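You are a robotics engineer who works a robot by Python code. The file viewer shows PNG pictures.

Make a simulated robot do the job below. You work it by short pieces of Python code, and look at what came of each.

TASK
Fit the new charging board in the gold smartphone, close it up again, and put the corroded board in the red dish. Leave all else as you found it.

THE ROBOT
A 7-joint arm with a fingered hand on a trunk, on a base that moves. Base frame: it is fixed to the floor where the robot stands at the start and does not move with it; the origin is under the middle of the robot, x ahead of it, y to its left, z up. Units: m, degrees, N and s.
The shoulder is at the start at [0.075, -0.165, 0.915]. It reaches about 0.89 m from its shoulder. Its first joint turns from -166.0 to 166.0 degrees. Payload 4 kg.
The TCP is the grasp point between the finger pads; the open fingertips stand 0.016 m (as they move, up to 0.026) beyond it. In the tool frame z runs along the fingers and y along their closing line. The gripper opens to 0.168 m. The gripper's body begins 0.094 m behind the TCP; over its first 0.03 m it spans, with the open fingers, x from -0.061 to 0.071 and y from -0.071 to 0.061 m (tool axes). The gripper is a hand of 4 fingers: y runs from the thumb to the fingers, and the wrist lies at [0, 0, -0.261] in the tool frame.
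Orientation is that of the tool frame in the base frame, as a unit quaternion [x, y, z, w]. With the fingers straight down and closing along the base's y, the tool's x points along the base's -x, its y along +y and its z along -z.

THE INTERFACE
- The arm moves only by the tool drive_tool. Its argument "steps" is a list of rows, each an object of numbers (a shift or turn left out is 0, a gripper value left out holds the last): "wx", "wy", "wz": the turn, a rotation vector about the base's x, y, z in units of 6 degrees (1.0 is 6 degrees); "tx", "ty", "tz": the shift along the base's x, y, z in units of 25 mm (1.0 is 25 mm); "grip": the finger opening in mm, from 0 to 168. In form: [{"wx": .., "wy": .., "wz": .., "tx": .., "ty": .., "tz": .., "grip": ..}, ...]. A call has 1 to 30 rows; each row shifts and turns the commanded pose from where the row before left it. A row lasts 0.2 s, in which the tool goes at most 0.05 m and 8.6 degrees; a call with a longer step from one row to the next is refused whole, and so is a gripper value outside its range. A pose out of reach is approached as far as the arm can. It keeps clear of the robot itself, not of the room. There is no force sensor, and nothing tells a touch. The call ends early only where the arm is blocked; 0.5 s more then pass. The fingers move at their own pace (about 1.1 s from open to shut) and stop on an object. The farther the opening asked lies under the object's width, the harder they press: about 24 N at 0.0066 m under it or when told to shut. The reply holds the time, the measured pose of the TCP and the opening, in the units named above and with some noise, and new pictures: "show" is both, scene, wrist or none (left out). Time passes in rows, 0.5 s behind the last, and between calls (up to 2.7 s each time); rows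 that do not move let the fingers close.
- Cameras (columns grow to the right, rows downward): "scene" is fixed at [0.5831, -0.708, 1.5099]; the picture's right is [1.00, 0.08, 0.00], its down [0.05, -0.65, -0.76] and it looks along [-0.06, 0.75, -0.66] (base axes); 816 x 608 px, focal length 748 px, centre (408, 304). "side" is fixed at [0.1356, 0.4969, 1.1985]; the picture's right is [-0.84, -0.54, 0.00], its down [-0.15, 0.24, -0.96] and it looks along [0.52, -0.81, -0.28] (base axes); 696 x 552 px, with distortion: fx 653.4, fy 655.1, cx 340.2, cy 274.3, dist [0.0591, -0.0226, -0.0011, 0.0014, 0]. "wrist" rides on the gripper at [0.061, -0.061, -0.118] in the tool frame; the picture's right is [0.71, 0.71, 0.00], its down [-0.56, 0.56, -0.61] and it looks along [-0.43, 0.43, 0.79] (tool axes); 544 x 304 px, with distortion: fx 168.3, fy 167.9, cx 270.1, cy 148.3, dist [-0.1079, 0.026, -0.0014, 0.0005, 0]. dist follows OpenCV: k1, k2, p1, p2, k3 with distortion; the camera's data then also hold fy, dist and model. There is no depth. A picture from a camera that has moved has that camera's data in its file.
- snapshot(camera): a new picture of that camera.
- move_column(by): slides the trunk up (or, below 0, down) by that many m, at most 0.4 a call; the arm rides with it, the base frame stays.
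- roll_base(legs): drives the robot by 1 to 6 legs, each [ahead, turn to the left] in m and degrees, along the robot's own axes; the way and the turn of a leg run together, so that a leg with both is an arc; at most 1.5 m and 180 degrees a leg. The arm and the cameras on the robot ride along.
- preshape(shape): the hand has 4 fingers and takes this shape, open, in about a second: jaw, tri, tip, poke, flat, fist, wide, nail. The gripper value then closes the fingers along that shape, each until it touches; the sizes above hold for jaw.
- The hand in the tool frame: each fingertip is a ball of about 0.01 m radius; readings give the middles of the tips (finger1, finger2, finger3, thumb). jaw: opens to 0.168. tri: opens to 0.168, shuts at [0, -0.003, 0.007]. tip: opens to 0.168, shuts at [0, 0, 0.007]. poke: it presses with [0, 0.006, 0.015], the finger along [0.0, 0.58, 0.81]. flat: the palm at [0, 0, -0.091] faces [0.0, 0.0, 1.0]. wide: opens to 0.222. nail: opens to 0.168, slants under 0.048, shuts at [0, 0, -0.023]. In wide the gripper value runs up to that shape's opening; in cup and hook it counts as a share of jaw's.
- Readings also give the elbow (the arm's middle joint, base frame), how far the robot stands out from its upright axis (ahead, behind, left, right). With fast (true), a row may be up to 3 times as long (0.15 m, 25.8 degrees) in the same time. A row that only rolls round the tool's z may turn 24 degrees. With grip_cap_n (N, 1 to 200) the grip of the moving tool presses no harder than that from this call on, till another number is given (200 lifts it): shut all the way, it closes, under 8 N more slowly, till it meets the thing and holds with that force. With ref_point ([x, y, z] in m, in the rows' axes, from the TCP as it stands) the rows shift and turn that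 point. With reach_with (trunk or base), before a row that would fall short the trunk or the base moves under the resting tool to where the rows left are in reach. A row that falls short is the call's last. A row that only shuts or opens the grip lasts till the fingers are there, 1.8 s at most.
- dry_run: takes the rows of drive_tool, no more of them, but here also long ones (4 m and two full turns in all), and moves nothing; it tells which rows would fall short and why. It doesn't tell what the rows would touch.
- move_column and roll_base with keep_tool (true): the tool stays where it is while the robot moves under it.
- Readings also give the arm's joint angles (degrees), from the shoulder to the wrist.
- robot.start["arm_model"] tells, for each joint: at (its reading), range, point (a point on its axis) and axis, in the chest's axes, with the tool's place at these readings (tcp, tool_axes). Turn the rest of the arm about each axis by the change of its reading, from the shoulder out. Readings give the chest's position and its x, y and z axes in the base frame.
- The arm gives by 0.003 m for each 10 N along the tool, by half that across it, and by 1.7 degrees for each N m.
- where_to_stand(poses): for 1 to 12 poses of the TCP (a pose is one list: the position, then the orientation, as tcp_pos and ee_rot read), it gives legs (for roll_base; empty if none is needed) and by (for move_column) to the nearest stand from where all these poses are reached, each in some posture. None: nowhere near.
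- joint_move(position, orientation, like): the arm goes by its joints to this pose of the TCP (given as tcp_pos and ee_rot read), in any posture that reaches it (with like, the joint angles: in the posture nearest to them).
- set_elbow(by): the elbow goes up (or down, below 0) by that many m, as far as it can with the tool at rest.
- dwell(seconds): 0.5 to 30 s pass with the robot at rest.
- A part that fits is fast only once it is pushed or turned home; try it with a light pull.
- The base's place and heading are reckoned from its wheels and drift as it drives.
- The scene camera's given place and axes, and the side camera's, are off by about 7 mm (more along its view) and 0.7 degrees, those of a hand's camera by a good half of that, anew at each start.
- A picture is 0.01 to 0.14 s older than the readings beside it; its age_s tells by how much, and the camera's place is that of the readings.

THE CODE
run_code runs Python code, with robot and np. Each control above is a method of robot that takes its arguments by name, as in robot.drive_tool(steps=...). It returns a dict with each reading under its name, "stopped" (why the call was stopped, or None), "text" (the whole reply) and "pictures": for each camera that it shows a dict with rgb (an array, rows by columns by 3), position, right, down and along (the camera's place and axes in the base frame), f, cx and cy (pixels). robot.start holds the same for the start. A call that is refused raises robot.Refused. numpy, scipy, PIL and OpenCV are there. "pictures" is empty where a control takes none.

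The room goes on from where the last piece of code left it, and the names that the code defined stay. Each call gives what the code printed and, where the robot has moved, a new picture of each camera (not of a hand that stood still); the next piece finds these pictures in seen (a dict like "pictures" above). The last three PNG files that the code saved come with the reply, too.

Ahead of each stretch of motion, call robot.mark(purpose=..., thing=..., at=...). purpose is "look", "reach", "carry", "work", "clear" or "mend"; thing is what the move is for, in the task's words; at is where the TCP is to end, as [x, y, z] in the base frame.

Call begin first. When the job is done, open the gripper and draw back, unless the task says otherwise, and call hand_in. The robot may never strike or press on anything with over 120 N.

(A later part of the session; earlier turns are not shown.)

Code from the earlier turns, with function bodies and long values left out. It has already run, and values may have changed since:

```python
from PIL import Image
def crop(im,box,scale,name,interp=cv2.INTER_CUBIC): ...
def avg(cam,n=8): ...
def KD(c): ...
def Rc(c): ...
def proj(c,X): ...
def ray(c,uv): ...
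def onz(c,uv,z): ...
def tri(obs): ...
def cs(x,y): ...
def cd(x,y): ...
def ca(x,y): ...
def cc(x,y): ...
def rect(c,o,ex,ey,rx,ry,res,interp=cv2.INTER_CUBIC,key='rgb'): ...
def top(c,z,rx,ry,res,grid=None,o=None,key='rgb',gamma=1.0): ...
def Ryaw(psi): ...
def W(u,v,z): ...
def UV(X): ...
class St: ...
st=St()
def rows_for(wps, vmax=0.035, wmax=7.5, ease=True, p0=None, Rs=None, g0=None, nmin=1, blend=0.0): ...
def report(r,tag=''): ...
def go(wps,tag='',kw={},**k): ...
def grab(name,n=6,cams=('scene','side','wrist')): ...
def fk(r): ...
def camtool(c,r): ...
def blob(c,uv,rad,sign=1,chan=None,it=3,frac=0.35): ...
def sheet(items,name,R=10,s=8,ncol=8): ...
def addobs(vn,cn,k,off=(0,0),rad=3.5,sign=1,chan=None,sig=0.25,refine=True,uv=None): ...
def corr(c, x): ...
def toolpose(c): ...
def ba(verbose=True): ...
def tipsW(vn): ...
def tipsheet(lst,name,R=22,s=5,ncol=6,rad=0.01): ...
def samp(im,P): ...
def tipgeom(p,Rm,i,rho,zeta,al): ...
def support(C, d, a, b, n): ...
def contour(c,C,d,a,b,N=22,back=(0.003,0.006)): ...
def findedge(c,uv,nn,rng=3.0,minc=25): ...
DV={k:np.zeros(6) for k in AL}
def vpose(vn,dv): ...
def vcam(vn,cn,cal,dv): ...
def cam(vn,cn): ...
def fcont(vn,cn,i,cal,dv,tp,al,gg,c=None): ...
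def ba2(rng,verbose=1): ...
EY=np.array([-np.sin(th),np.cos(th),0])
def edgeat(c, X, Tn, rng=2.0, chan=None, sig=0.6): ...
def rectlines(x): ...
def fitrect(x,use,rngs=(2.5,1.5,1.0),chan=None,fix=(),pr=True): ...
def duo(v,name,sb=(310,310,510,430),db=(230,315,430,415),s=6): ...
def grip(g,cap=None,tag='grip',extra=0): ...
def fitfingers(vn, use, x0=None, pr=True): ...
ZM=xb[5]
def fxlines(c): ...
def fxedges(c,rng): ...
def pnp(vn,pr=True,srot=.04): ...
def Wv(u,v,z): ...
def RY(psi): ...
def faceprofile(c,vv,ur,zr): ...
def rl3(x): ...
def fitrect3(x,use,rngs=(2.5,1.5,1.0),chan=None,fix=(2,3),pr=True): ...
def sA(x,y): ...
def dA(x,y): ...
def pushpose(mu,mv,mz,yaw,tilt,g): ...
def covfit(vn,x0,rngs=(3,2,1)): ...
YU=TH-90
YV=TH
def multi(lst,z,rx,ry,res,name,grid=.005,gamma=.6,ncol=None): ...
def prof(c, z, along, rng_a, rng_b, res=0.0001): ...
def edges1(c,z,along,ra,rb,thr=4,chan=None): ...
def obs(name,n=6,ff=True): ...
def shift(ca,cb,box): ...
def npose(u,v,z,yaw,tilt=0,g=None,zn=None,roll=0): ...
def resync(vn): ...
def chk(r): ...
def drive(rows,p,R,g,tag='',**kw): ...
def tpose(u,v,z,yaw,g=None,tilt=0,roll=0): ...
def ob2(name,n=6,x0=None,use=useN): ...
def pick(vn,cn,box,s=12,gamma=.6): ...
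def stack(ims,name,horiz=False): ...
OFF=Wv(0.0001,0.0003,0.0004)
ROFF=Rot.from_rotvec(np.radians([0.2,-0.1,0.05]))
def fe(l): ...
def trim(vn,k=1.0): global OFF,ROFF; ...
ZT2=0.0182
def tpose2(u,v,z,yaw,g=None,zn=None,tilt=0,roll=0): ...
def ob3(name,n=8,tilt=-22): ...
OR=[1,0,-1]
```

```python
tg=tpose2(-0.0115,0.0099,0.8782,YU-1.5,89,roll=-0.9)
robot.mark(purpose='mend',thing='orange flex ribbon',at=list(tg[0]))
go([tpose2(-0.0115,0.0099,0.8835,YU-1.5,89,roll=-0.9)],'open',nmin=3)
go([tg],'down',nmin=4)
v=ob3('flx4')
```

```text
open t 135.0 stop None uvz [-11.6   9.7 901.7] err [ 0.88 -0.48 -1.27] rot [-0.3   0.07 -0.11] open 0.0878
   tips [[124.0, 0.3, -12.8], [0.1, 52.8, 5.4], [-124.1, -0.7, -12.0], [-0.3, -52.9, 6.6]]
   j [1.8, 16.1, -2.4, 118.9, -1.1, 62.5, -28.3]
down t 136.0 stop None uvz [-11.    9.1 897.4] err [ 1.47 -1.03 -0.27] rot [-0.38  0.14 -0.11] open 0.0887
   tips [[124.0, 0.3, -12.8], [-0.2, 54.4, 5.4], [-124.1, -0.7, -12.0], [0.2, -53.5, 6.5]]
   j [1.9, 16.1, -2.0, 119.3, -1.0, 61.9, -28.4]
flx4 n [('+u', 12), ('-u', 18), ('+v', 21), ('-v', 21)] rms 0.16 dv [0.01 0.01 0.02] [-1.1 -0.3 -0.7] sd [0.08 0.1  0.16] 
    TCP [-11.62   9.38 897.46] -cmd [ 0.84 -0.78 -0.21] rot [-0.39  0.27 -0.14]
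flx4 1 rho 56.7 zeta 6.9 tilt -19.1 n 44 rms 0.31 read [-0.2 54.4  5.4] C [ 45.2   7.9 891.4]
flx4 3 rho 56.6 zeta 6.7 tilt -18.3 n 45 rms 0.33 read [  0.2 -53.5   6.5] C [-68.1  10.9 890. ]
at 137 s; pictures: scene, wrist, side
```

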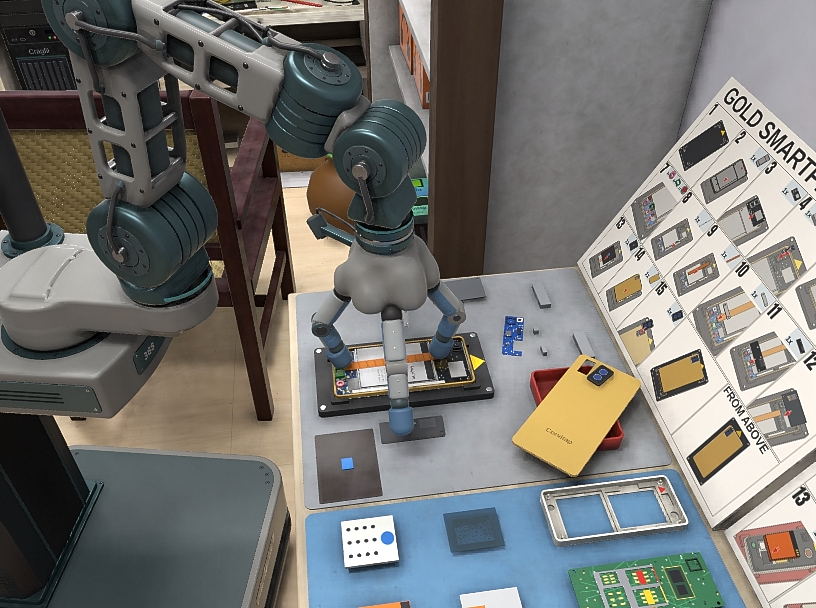

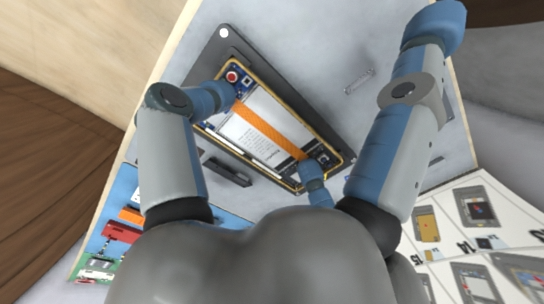

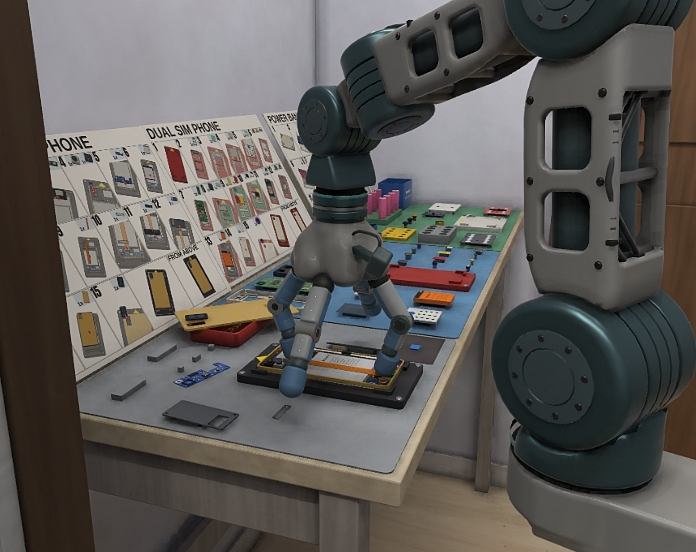

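```python
go([(st.p+np.array([0,0,-0.0011])+EY*0.0004,None,None)],'down',nmin=2)
v=ob3('flx5')
```

```text
down t 138.0 stop None uvz [-10.6  10.4 897.3] err [ 1.86 -0.18  0.73] rot [-0.33  0.39 -0.04] open 0.0887
   tips [[124.0, 0.3, -12.8], [-0.2, 54.4, 5.4], [-124.1, -0.7, -12.0], [0.2, -53.5, 6.5]]
   j [1.7, 15.9, -1.8, 119.1, -0.5, 62.1, -28.5]
flx5 n [('+u', 12), ('-u', 18), ('+v', 24), ('-v', 22)] rms 0.13 dv [ 0.   -0.    0.02] [-0.8 -1.   0.3] sd [0.08 0.09 0.15] 
    TCP [-11.38   9.97 897.86] -cmd [ 1.07 -0.59  1.29] rot [-0.39  0.52 -0.04]
flx5 1 rho 56.2 zeta 6.5 tilt -34.0 n 44 rms 0.30 read [-0.2 54.4  5.4] C [ 44.8   8.6 891.9]
flx5 3 rho 56.7 zeta 7.3 tilt -21.2 n 40 rms 0.24 read [  0.2 -53.5   6.5] C [-68.   11.4 890. ]
at 138 s; pictures: scene, wrist, side
```

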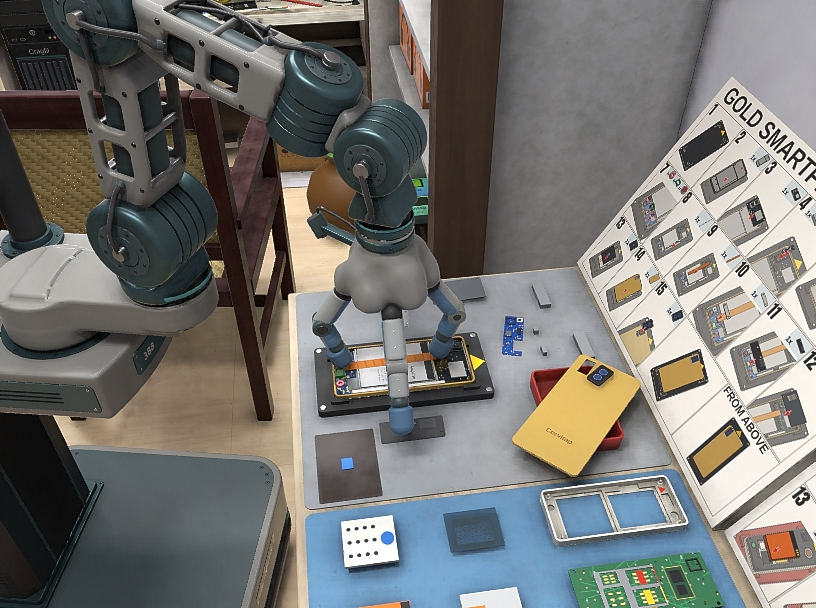

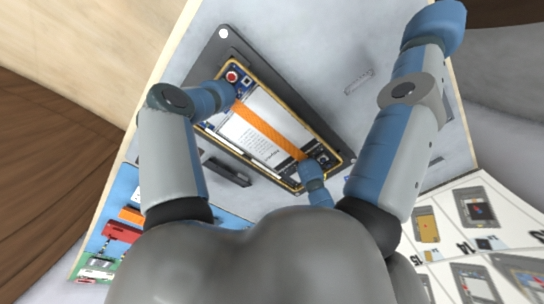

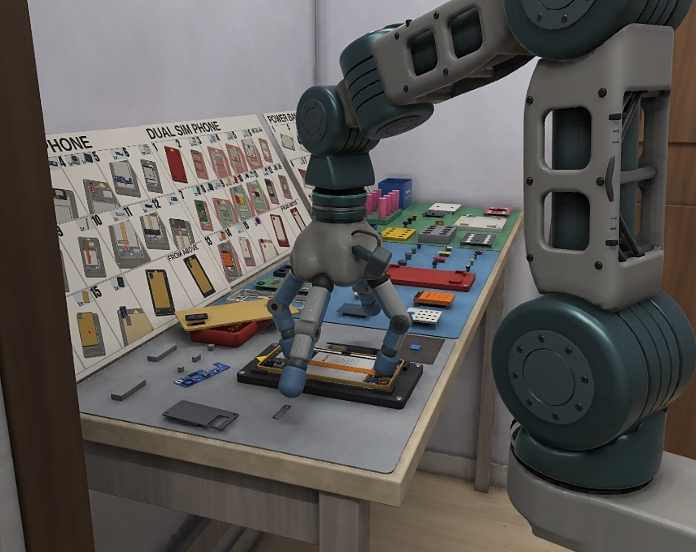

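```python
go([tpose2(-0.0115,0.0107,0.8802,YU-1.8,89,roll=-0.9),tpose2(-0.0115,0.0122,0.8802,YU-2.3,89,roll=-0.9),tpose2(-0.0115,0.0122,0.8781,YU-2.3,89,roll=-0.9)],'shift',nmin=6)
v=ob3('flx6')
```

```text
shift t 139.7 stop None uvz [-11.8  12.7 896.9] err [ 0.64  0.24 -0.67] rot [ 0.19  0.11 -0.13] open 0.0889
   tips [[124.0, 0.3, -12.8], [-0.2, 54.4, 5.4], [-124.1, -0.7, -12.0], [-0.3, -53.7, 6.0]]
   j [0.0, 19.0, -1.9, 119.4, -1.9, 61.7, -27.9]
flx6 n [('+u', 14), ('-u', 15), ('+v', 23), ('-v', 22)] rms 0.14 dv [ 0.01 -0.    0.01] [-0.5 -0.4 -0.1] sd [0.08 0.09 0.15] 
    TCP [-11.76  12.34 896.47] -cmd [ 0.7  -0.12 -1.1 ] rot [ 0.1   0.09 -0.06]
flx6 1 rho 56.6 zeta 7.0 tilt -26.5 n 47 rms 0.27 read [-0.2 54.4  5.4] C [ 44.9  10.2 890.6]
flx6 3 rho 56.4 zeta 6.1 tilt -26.1 n 48 rms 0.37 read [ -0.3 -53.7   6. ] C [-68.   14.6 889.3]
at 140 s; pictures: scene, wrist, side
```

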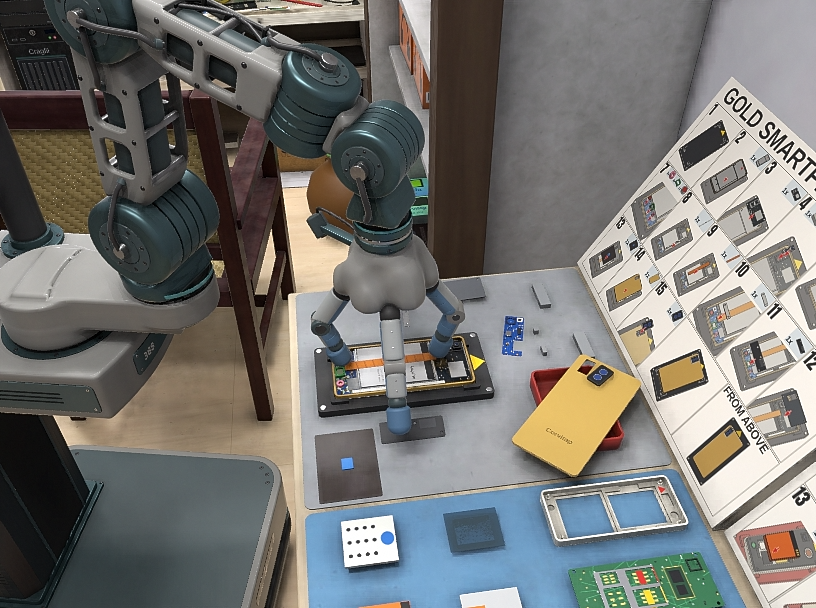

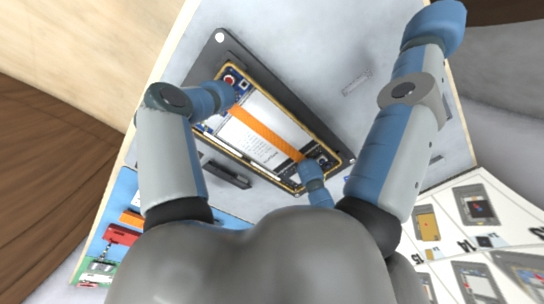

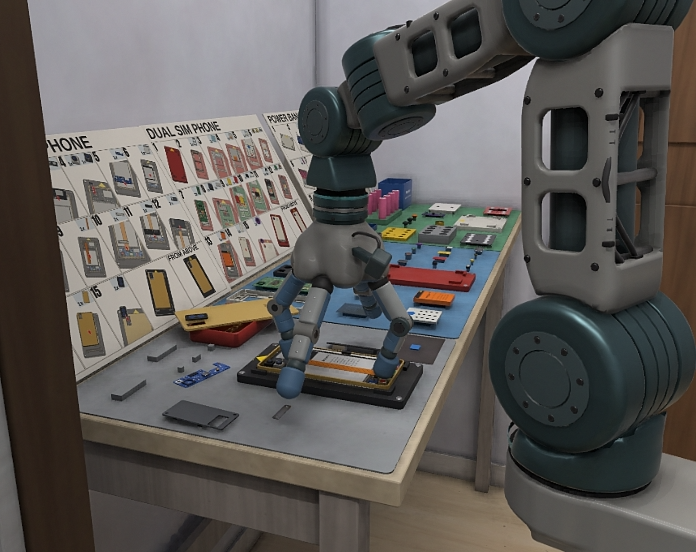

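```python
go([(st.p+np.array([0,0,-0.0007]),None,None)],'down')
grip(72,cap=5,extra=1)
v=ob3('flx7')
```

```text
down t 140.0 stop None uvz [-11.8  12.7 896.9] err [0.64 0.24 0.03] rot [ 0.19  0.11 -0.13] open 0.0889
   tips [[124.0, 0.3, -12.8], [-0.2, 54.4, 5.4], [-124.1, -0.7, -12.0], [-0.3, -53.7, 6.0]]
   j [0.0, 19.0, -1.9, 119.4, -1.9, 61.7, -27.9]
grip t 141.3 stop None uvz [-11.7  12.6 897. ] err [0.72 0.12 0.13] rot [ 0.19  0.11 -0.13] open 0.083
   tips [[111.9, -0.1, -2.5], [0.0, 51.1, 6.8], [-111.2, 0.3, -3.0], [0.1, -49.7, 6.0]]
   j [0.0, 19.0, -1.9, 119.4, -1.9, 61.7, -27.9]
flx7 n [('+u', 10), ('-u', 16), ('+v', 22), ('-v', 21)] rms 0.13 dv [0.01 0.   0.01] [-0.6 -0.3 -0.1] sd [0.08 0.1  0.16] 
    TCP [-11.68  12.25 896.42] -cmd [ 0.77 -0.21 -0.44] rot [ 0.1   0.06 -0.07]
flx7 1 rho 53.9 zeta 7.0 tilt -34.6 n 44 rms 0.31 read [ 0.  51.1  6.8] C [ 42.3  10.2 890.5]
flx7 3 rho 52.9 zeta 6.7 tilt -22.3 n 45 rms 0.29 read [  0.1 -49.7   6. ] C [-64.4  14.4 888.7]
at 141 s; pictures: scene, wrist, side
```

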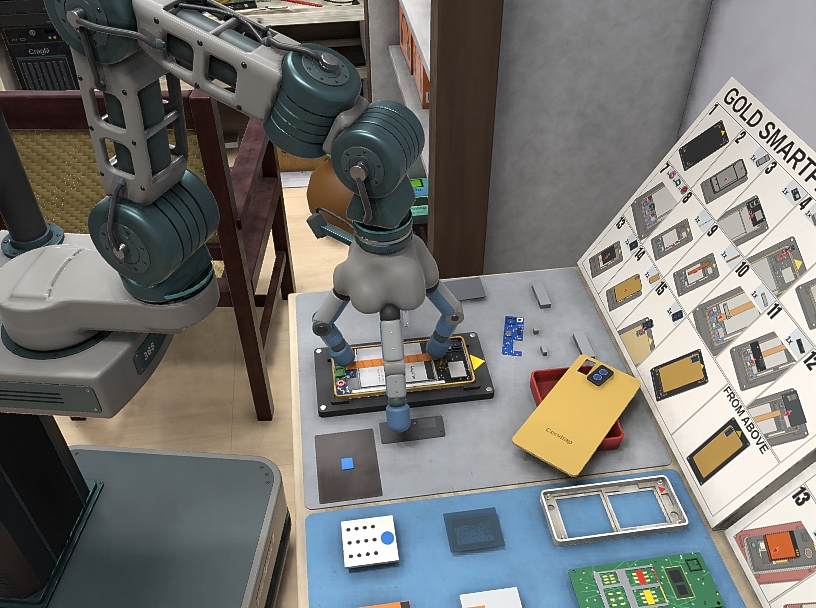

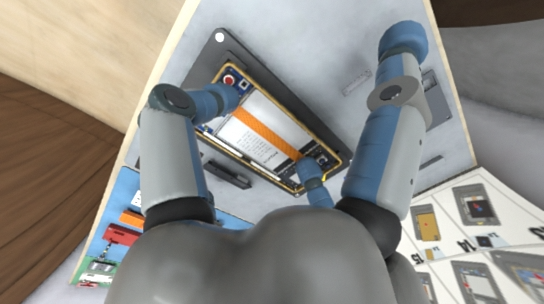

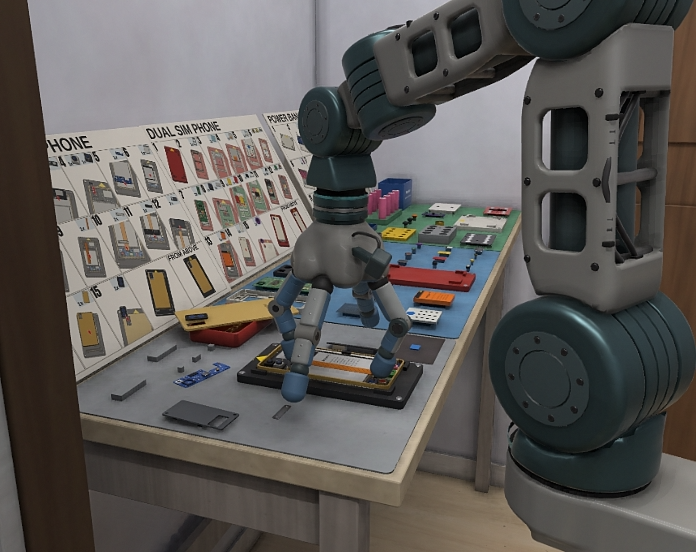

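```python
robot.mark(purpose='carry',thing='orange flex ribbon',at=list(tpose2(-0.030,0.114,ZM+0.001,YV)[0]))
go([(st.p+np.array([0,0,0.009]),None,None)],'lift',nmin=5)
v=ob3('flx8')
Image.fromarray(np.vstack([pick('flx8','scene',(310,320,490,410),9,gamma=.7),pick('flx8','side',(240,330,420,400),9,gamma=.7)])).save('e.png')
```

```text
lift t 142.7 stop None uvz [-11.5  12.6 905.7] err [ 0.93  0.18 -0.17] rot [ 0.19  0.11 -0.13] open 0.083
   tips [[103.4, 0.4, 2.1], [0.0, 51.1, 6.8], [-103.1, 0.8, 2.3], [0.1, -49.7, 6.0]]
   j [0.0, 18.9, -2.5, 118.3, -2.0, 63.4, -27.7]
flx8 n [('+u', 14), ('-u', 18), ('+v', 25), ('-v', 21)] rms 0.13 dv [ 0.01 -0.    0.  ] [-0.2 -1.  -1. ] sd [0.08 0.09 0.16] 
    TCP [-11.57  12.52 905.07] -cmd [ 0.88  0.05 -0.8 ] rot [ 0.07  0.15 -0.03]
flx8 1 rho 53.7 zeta 7.0 tilt -28.4 n 43 rms 0.28 read [ 0.  51.1  6.8] C [ 42.3  10.5 899.1]
flx8 3 rho 53.0 zeta 7.0 tilt -23.8 n 49 rms 0.36 read [  0.1 -49.7   6. ] C [-64.4  14.6 897.1]
at 143 s; pictures: scene, wrist, side, e.png
```

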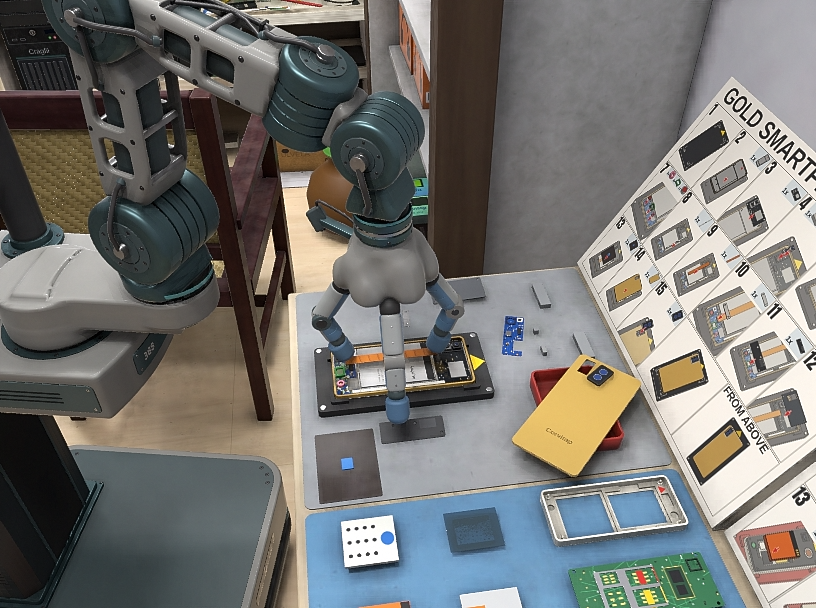

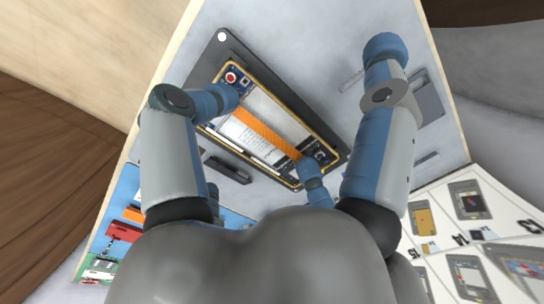

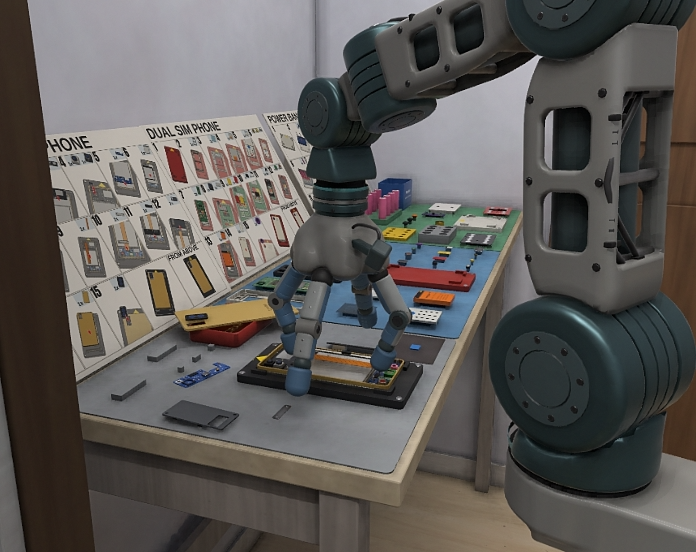

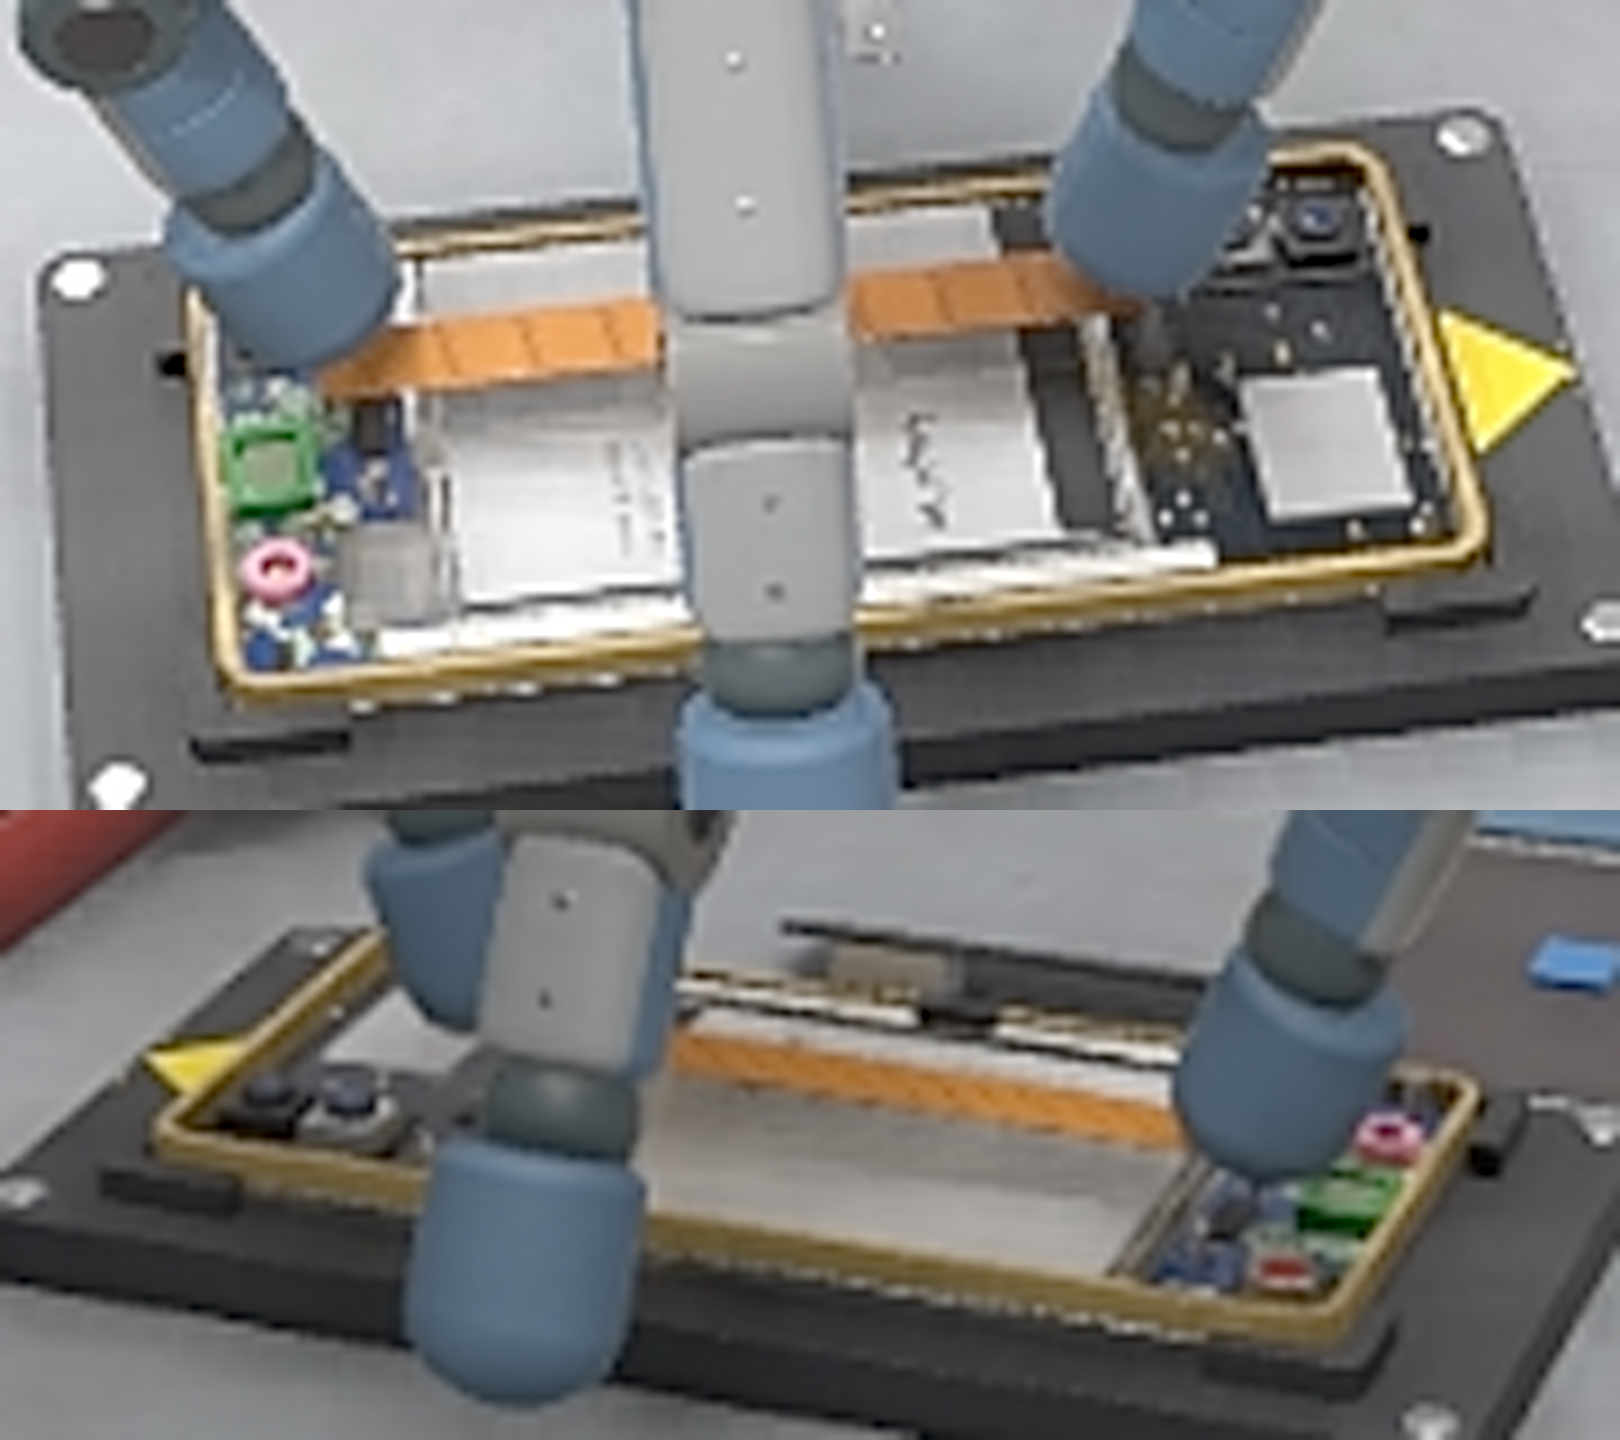

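```python
FLXSET=(-0.065,0.101); YF=YU-32
def tcp(u,v,z,yaw,g=None,roll=0,tilt=0): return npose(u,v,z,yaw,tilt,g,0.0,roll)
robot.mark(purpose='carry',thing='orange flex ribbon',at=list(tcp(*FLXSET,0.8812,YF)[0]))
go([tcp(-0.016,0.022,0.912,YU-5,roll=-0.5),tcp(-0.060,0.094,0.910,YF+1),tcp(*FLXSET,0.897,YF),tcp(*FLXSET,0.885,YF)],'carry',vmax=0.016,wmax=5)
v=ob3('flx9')
```

```text
carry t 145.2 stop None uvz [-65.3  99.3 885.2] err [ 0.36 -1.99 -1.07] rot [-0.05  0.26 -0.02] open 0.083
   tips [[103.4, 0.4, 2.1], [0.0, 51.1, 6.8], [-103.1, 0.8, 2.3], [0.1, -49.7, 6.0]]
   j [-12.6, 27.0, -16.6, 136.2, -0.5, 60.4, 5.3]
flx9 n [('+u', 2), ('-u', 25), ('+v', 13)] rms 0.17 dv [0. 0. 0.] [-0.2  0.9 -1. ] sd [0.14 0.54 0.57] 
    TCP [-64.52 100.77 885.43] -cmd [ 1.15 -0.48 -0.84] rot [-0.16  0.24 -0.12]
flx9 1 rho 53.9 zeta 7.9 tilt -23.5 n 36 rms 0.36 read [ 0.  51.1  6.8] C [-18.8  72.2 877.4]
flx9 3 rho 52.9 zeta 7.5 tilt -28.4 n 38 rms 0.38 read [  0.1 -49.7   6. ] C [-109.4  128.8  878. ]
at 145 s; pictures: scene, wrist, side
```

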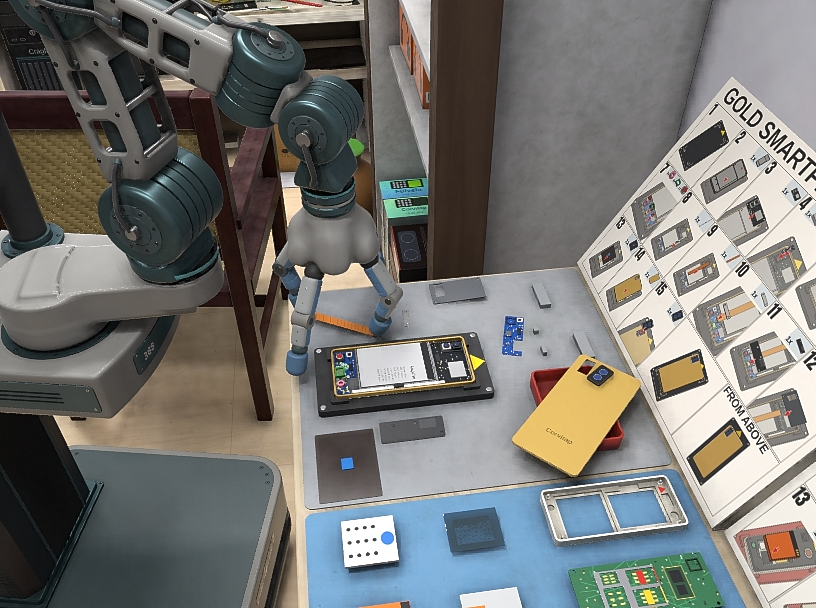

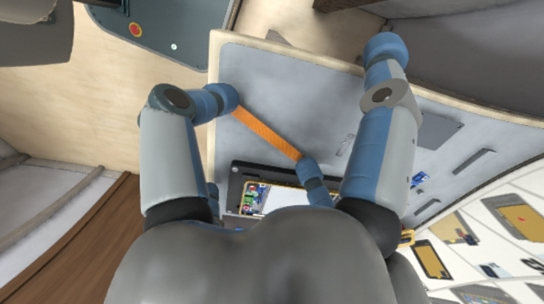

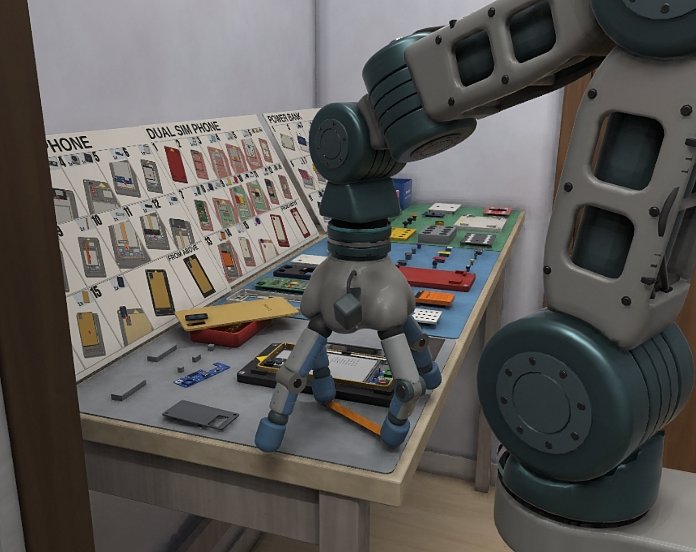

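```python
Image.fromarray(np.vstack([pick('flx9','scene',(280,290,400,350),12,gamma=.7),pick('flx9','side',(300,385,420,455),12,gamma=.7)])).save('e.png')
Image.fromarray(pick('flx9','wrist',(215,80,325,175),10,gamma=.9)).save('f.png')
multi([('flx9','scene')],0.878,(-0.085,0.085),(-0.042,0.042),0.0001,'d.png')
```

```text
at 145 s; pictures: e.png, f.png, d.png
```

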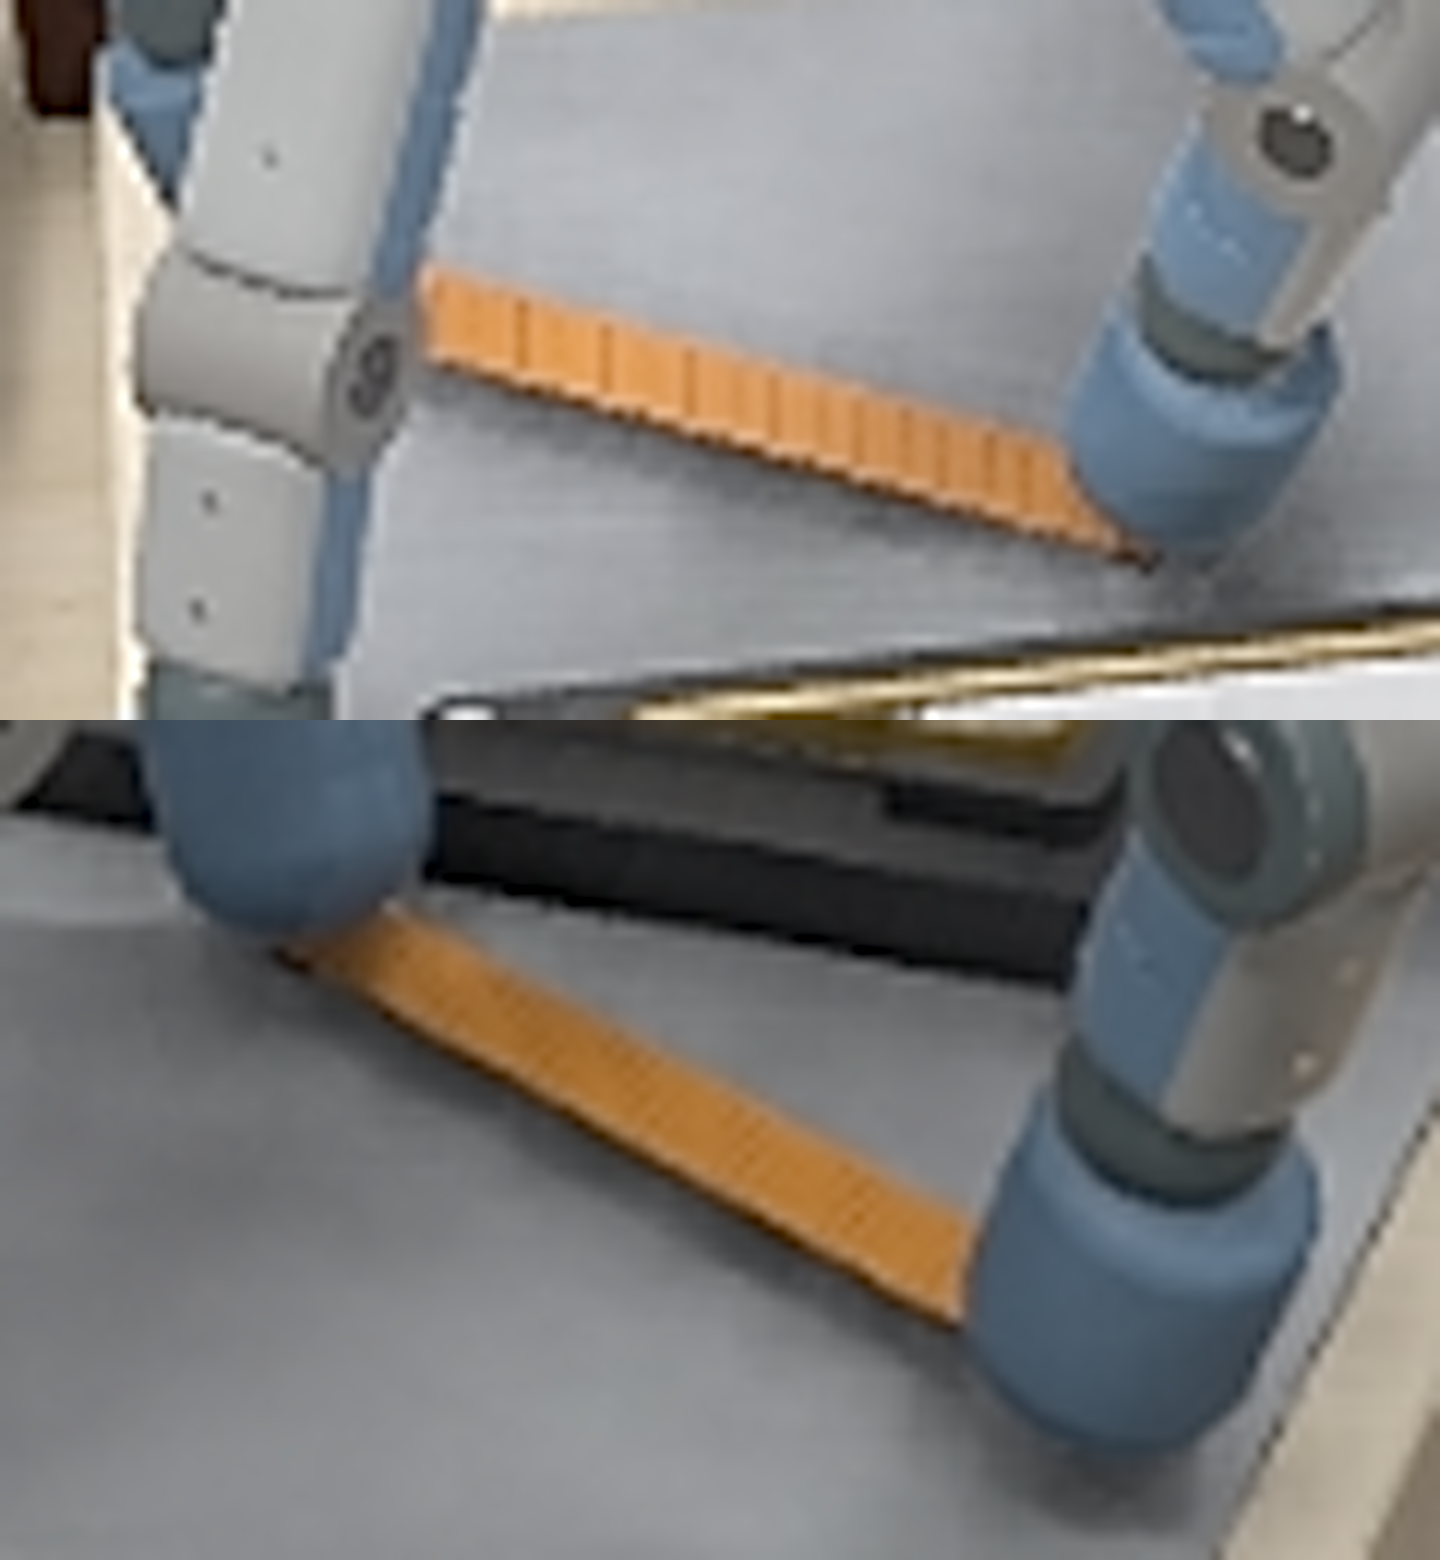

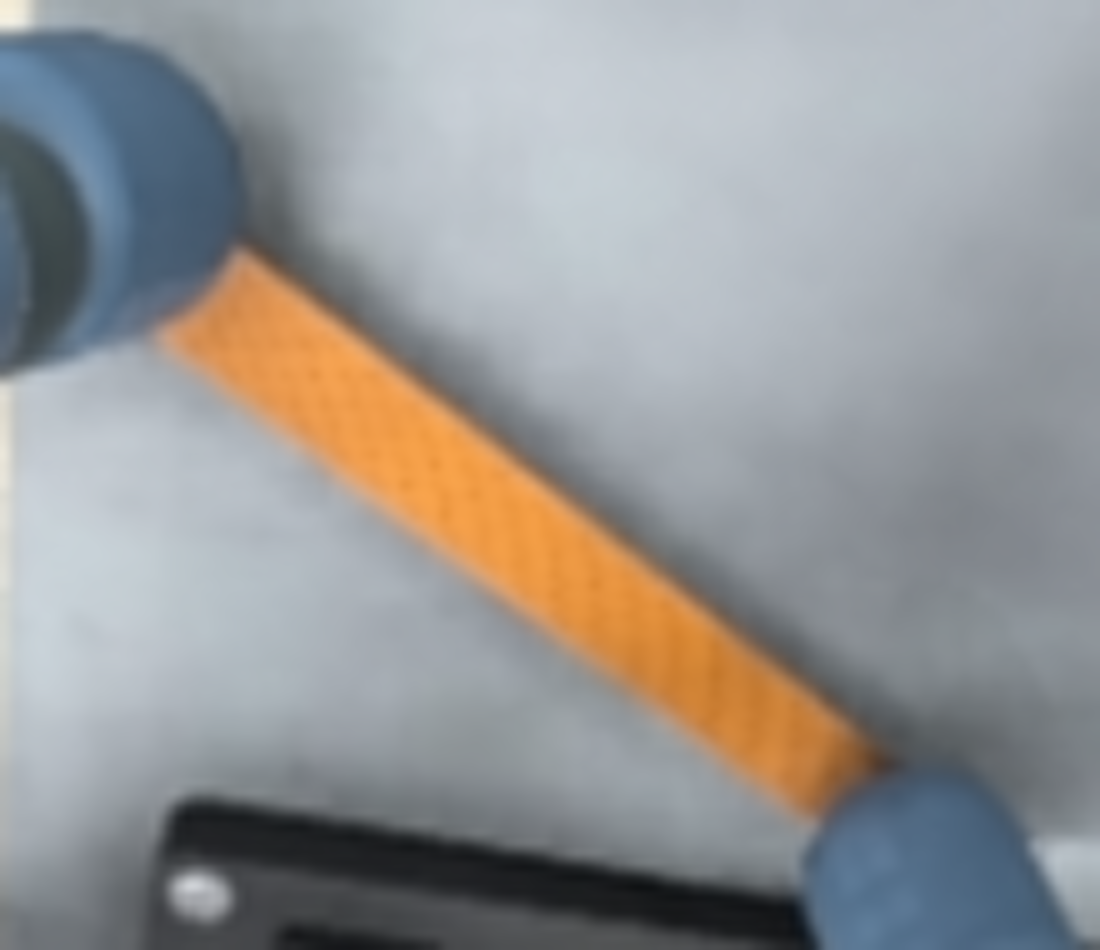

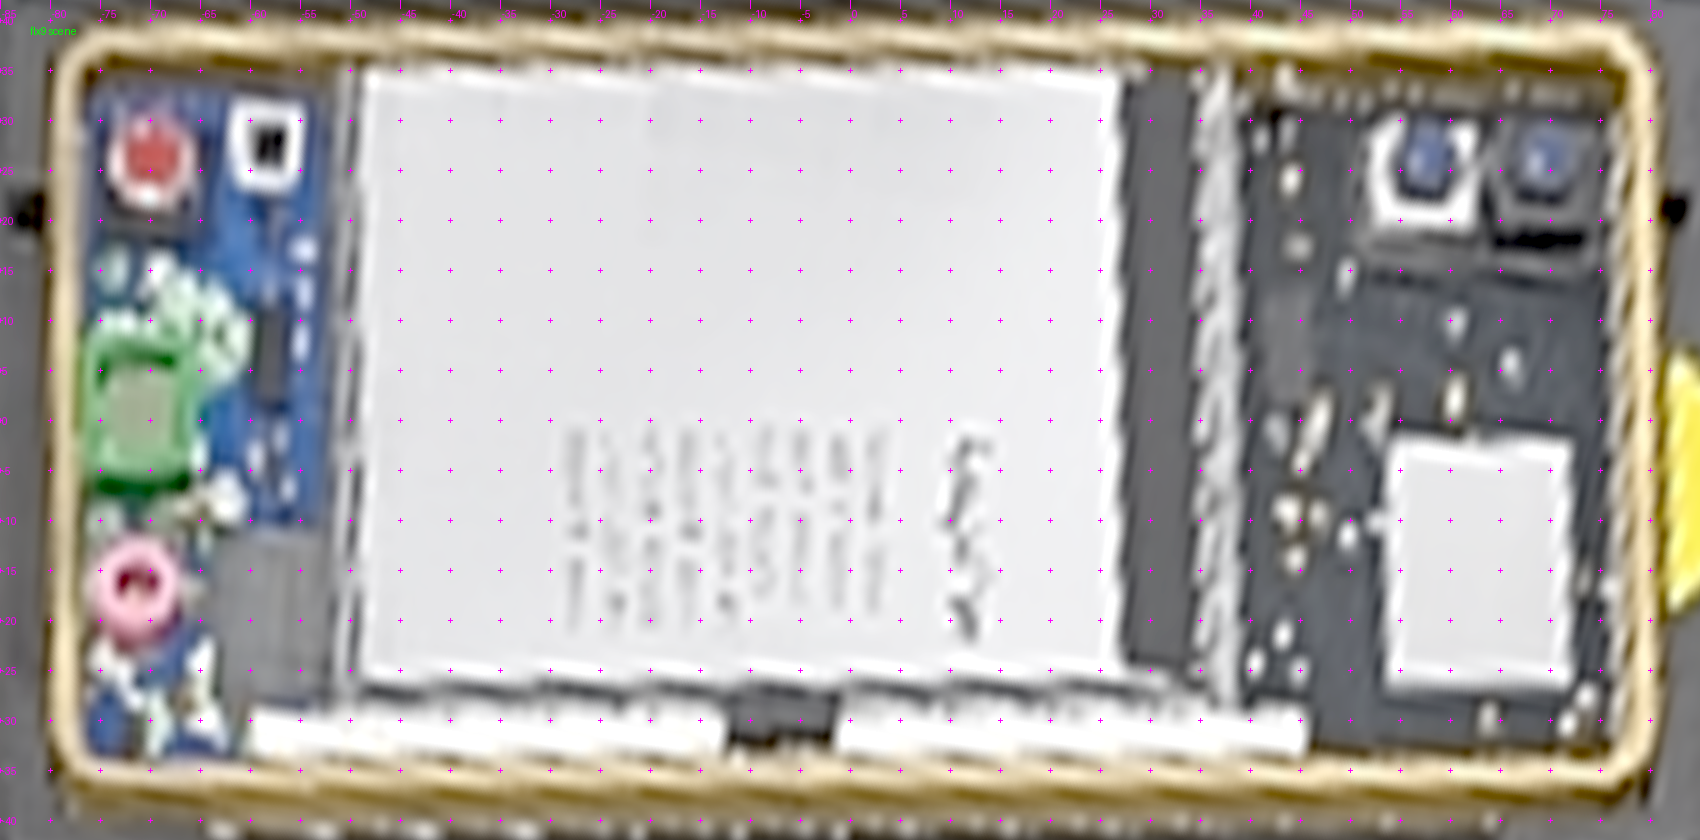

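```python
go([(st.p+np.array([0,0,-0.0046]),None,None)],'set',nmin=3)
robot.mark(purpose='clear',thing='orange flex ribbon',at=list(tcp(*FLXSET,0.905,YF)[0]))
grip(89,extra=1)
v=grab('flx10',4)
CX=(-0.0073,-0.0295)
robot.mark(purpose='reach',thing='white antenna lead',at=list(tpose2(*CX,0.8775,YU)[0]))
go([tcp(*FLXSET,0.900,YF),tcp(-0.055,0.080,0.915,YF+5),tcp(-0.009,-0.024,0.914,YU,87),tpose2(*CX,0.8845,YU,87)],'tocoax',vmax=0.025)
v=ob3('cx0')
```

```text
set t 146.1 stop None uvz [-65.5 100.7 880.8] err [ 0.18 -0.51 -0.87] rot [-0.17  0.04 -0.11] open 0.0829
   tips [[103.4, 0.4, 2.1], [0.0, 51.1, 6.8], [-103.1, 0.8, 2.3], [0.1, -49.7, 6.0]]
   j [-12.7, 27.0, -16.2, 136.8, -0.5, 59.3, 5.3]
grip t 147.1 stop None uvz [-63.1  98.7 880.8] err [ 2.58 -2.59 -0.87] rot [-0.14  0.2  -0.11] open 0.0892
   tips [[124.7, 0.5, -12.7], [0.9, 54.1, 6.2], [-124.0, 0.5, -13.1], [0.0, -53.3, 5.3]]
   j [-12.7, 26.9, -16.1, 136.9, -0.5, 59.3, 5.3]
tocoax t 149.4 stop None uvz [ -5.9 -29.  902.4] err [ 2.08  0.21 -1.57] rot [ 0.07 -0.22  0.02] open 0.0871
   tips [[124.7, 0.5, -12.7], [0.0, 53.6, 6.8], [-124.0, 0.5, -13.1], [-0.1, -52.4, 6.9]]
   j [4.9, 17.0, 3.0, 112.7, -1.0, 64.2, -33.9]
cx0 n [('+u', 9), ('-u', 18), ('+v', 18), ('-v', 15)] rms 0.13 dv [ 0. -0. -0.] [-1.   0.1 -0.9] sd [0.08 0.08 0.16] 
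    TCP [ -6.83 -29.58 902.17] -cmd [ 1.13 -0.34 -1.8 ] rot [-0.06 -0.12 -0.01]
cx0 1 rho 56.0 zeta 7.3 tilt -18.4 n 42 rms 0.28 read [ 0.  53.6  6.8] C [ 49.2 -29.4 895.3]
cx0 3 rho 55.5 zeta 6.6 tilt -18.8 n 64 rms 0.29 read [ -0.1 -52.4   6.9] C [-62.3 -29.7 895.2]
at 149 s; pictures: scene, wrist, side
```

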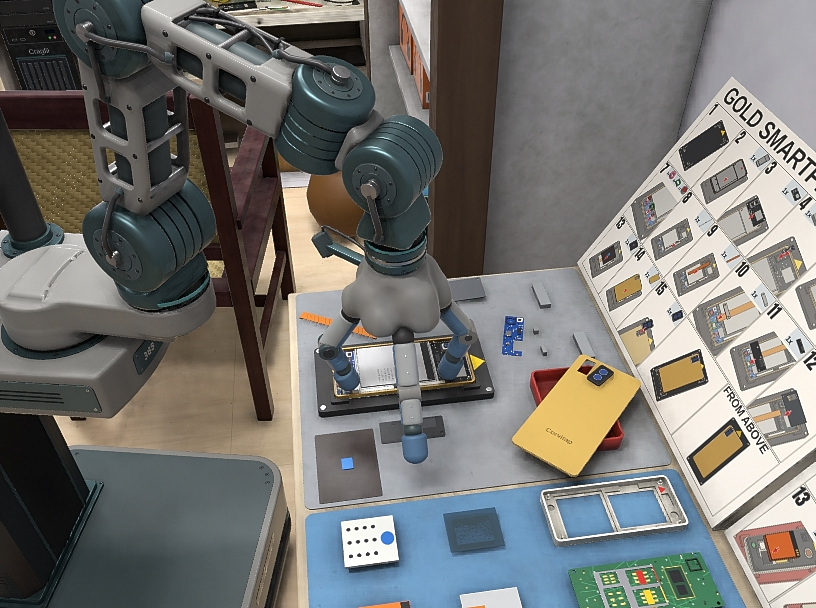

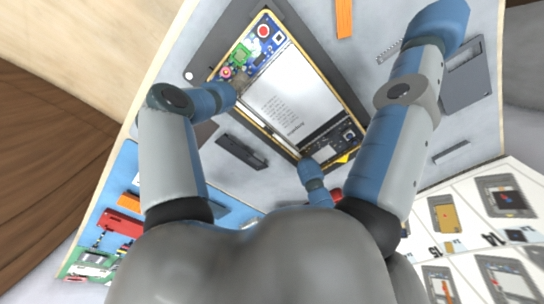

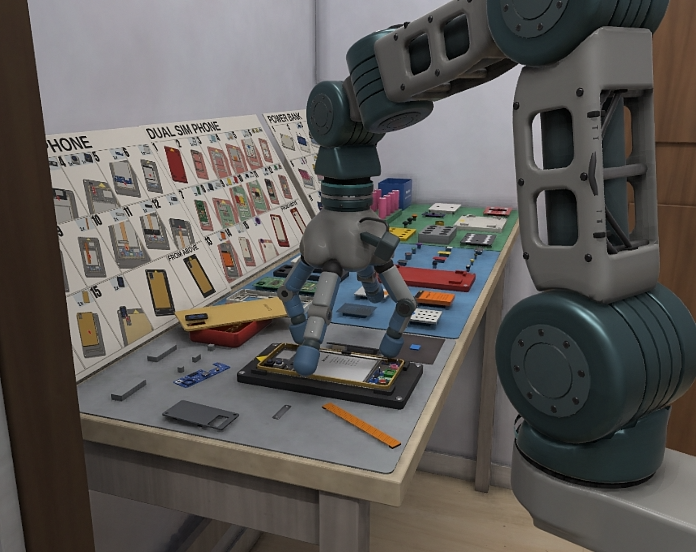

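```python
v=grab('cx0b',16); DV['cx0b']=DV['cx0']
multi([('cx0b','wrist'),('flx9','scene'),('cx0b','side')],0.876,(-0.082,-0.044),(-0.038,0.038),0.00008,'d.png',gamma=.8)
multi([('cx0b','wrist'),('brk8b','wrist'),('brk8b','scene'),('brk8b','side')],0.8793,(-0.07,0.055),(-0.042,-0.022),0.00008,'e.png',gamma=1,ncol=1)
for vn,cn in (('cx0b','wrist'),('brk8b','wrist'),('flx0','wrist'),('brk8b','scene'),('brk8b','side'),('in0','wrist')):
    print(vn,cn,fe(edges1(cam(vn,cn),0.8793,'u',(0.005,0.022),(-0.038,-0.026),thr=10)))
for vn,cn in (('brk8b','wrist'),('brk7','wrist'),('brk8b','scene'),('flx0','wrist'),('in0','wrist'),('brk6','wrist')):
    print(vn,cn,fe(edges1(cam(vn,cn),0.8793,'v',(-0.0333,-0.0313),(-0.064,-0.055),thr=10)),fe(edges1(cam(vn,cn),0.8793,'v',(-0.0333,-0.0313),(0.041,0.049),thr=10)))
```

```text
cx0b wrist [(-37.7, 27), (-36.3, -39), (-34.4, 80), (-30.2, -73), (-28.3, 23), (-26.5, 36)]
brk8b wrist [(-37.7, 84), (-35.9, -119), (-34.5, 172), (-30.0, -166), (-28.7, 120), (-27.5, -65), (-26.4, 94)]
flx0 wrist [(-37.8, 18), (-36.4, -35), (-34.3, 76), (-30.2, -70), (-27.7, 36)]
brk8b scene [(-37.5, 84), (-35.9, -42), (-34.2, 80), (-29.6, -76), (-27.1, 115)]
brk8b side [(-34.0, 43), (-30.2, -67), (-26.5, 50)]
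in0 wrist [(-37.6, 66), (-36.0, -18), (-34.3, 59), (-30.3, -82), (-28.8, 20), (-27.8, -14), (-26.5, 74)]
brk8b wrist [] [(45.2, -114)]
brk7 wrist [] [(45.2, -159)]
brk8b scene [(-63.6, 78), (-62.3, -184), (-60.2, 129), (-58.5, -17)] [(43.7, 29), (45.3, -197), (47.0, 20)]
flx0 wrist [(-57.6, 96)] [(44.9, -52)]
in0 wrist [(-61.8, -11), (-59.5, 126)] []
brk6 wrist [(-59.9, 88), (-57.4, -28)] []
at 149 s; pictures: d.png, e.png
```

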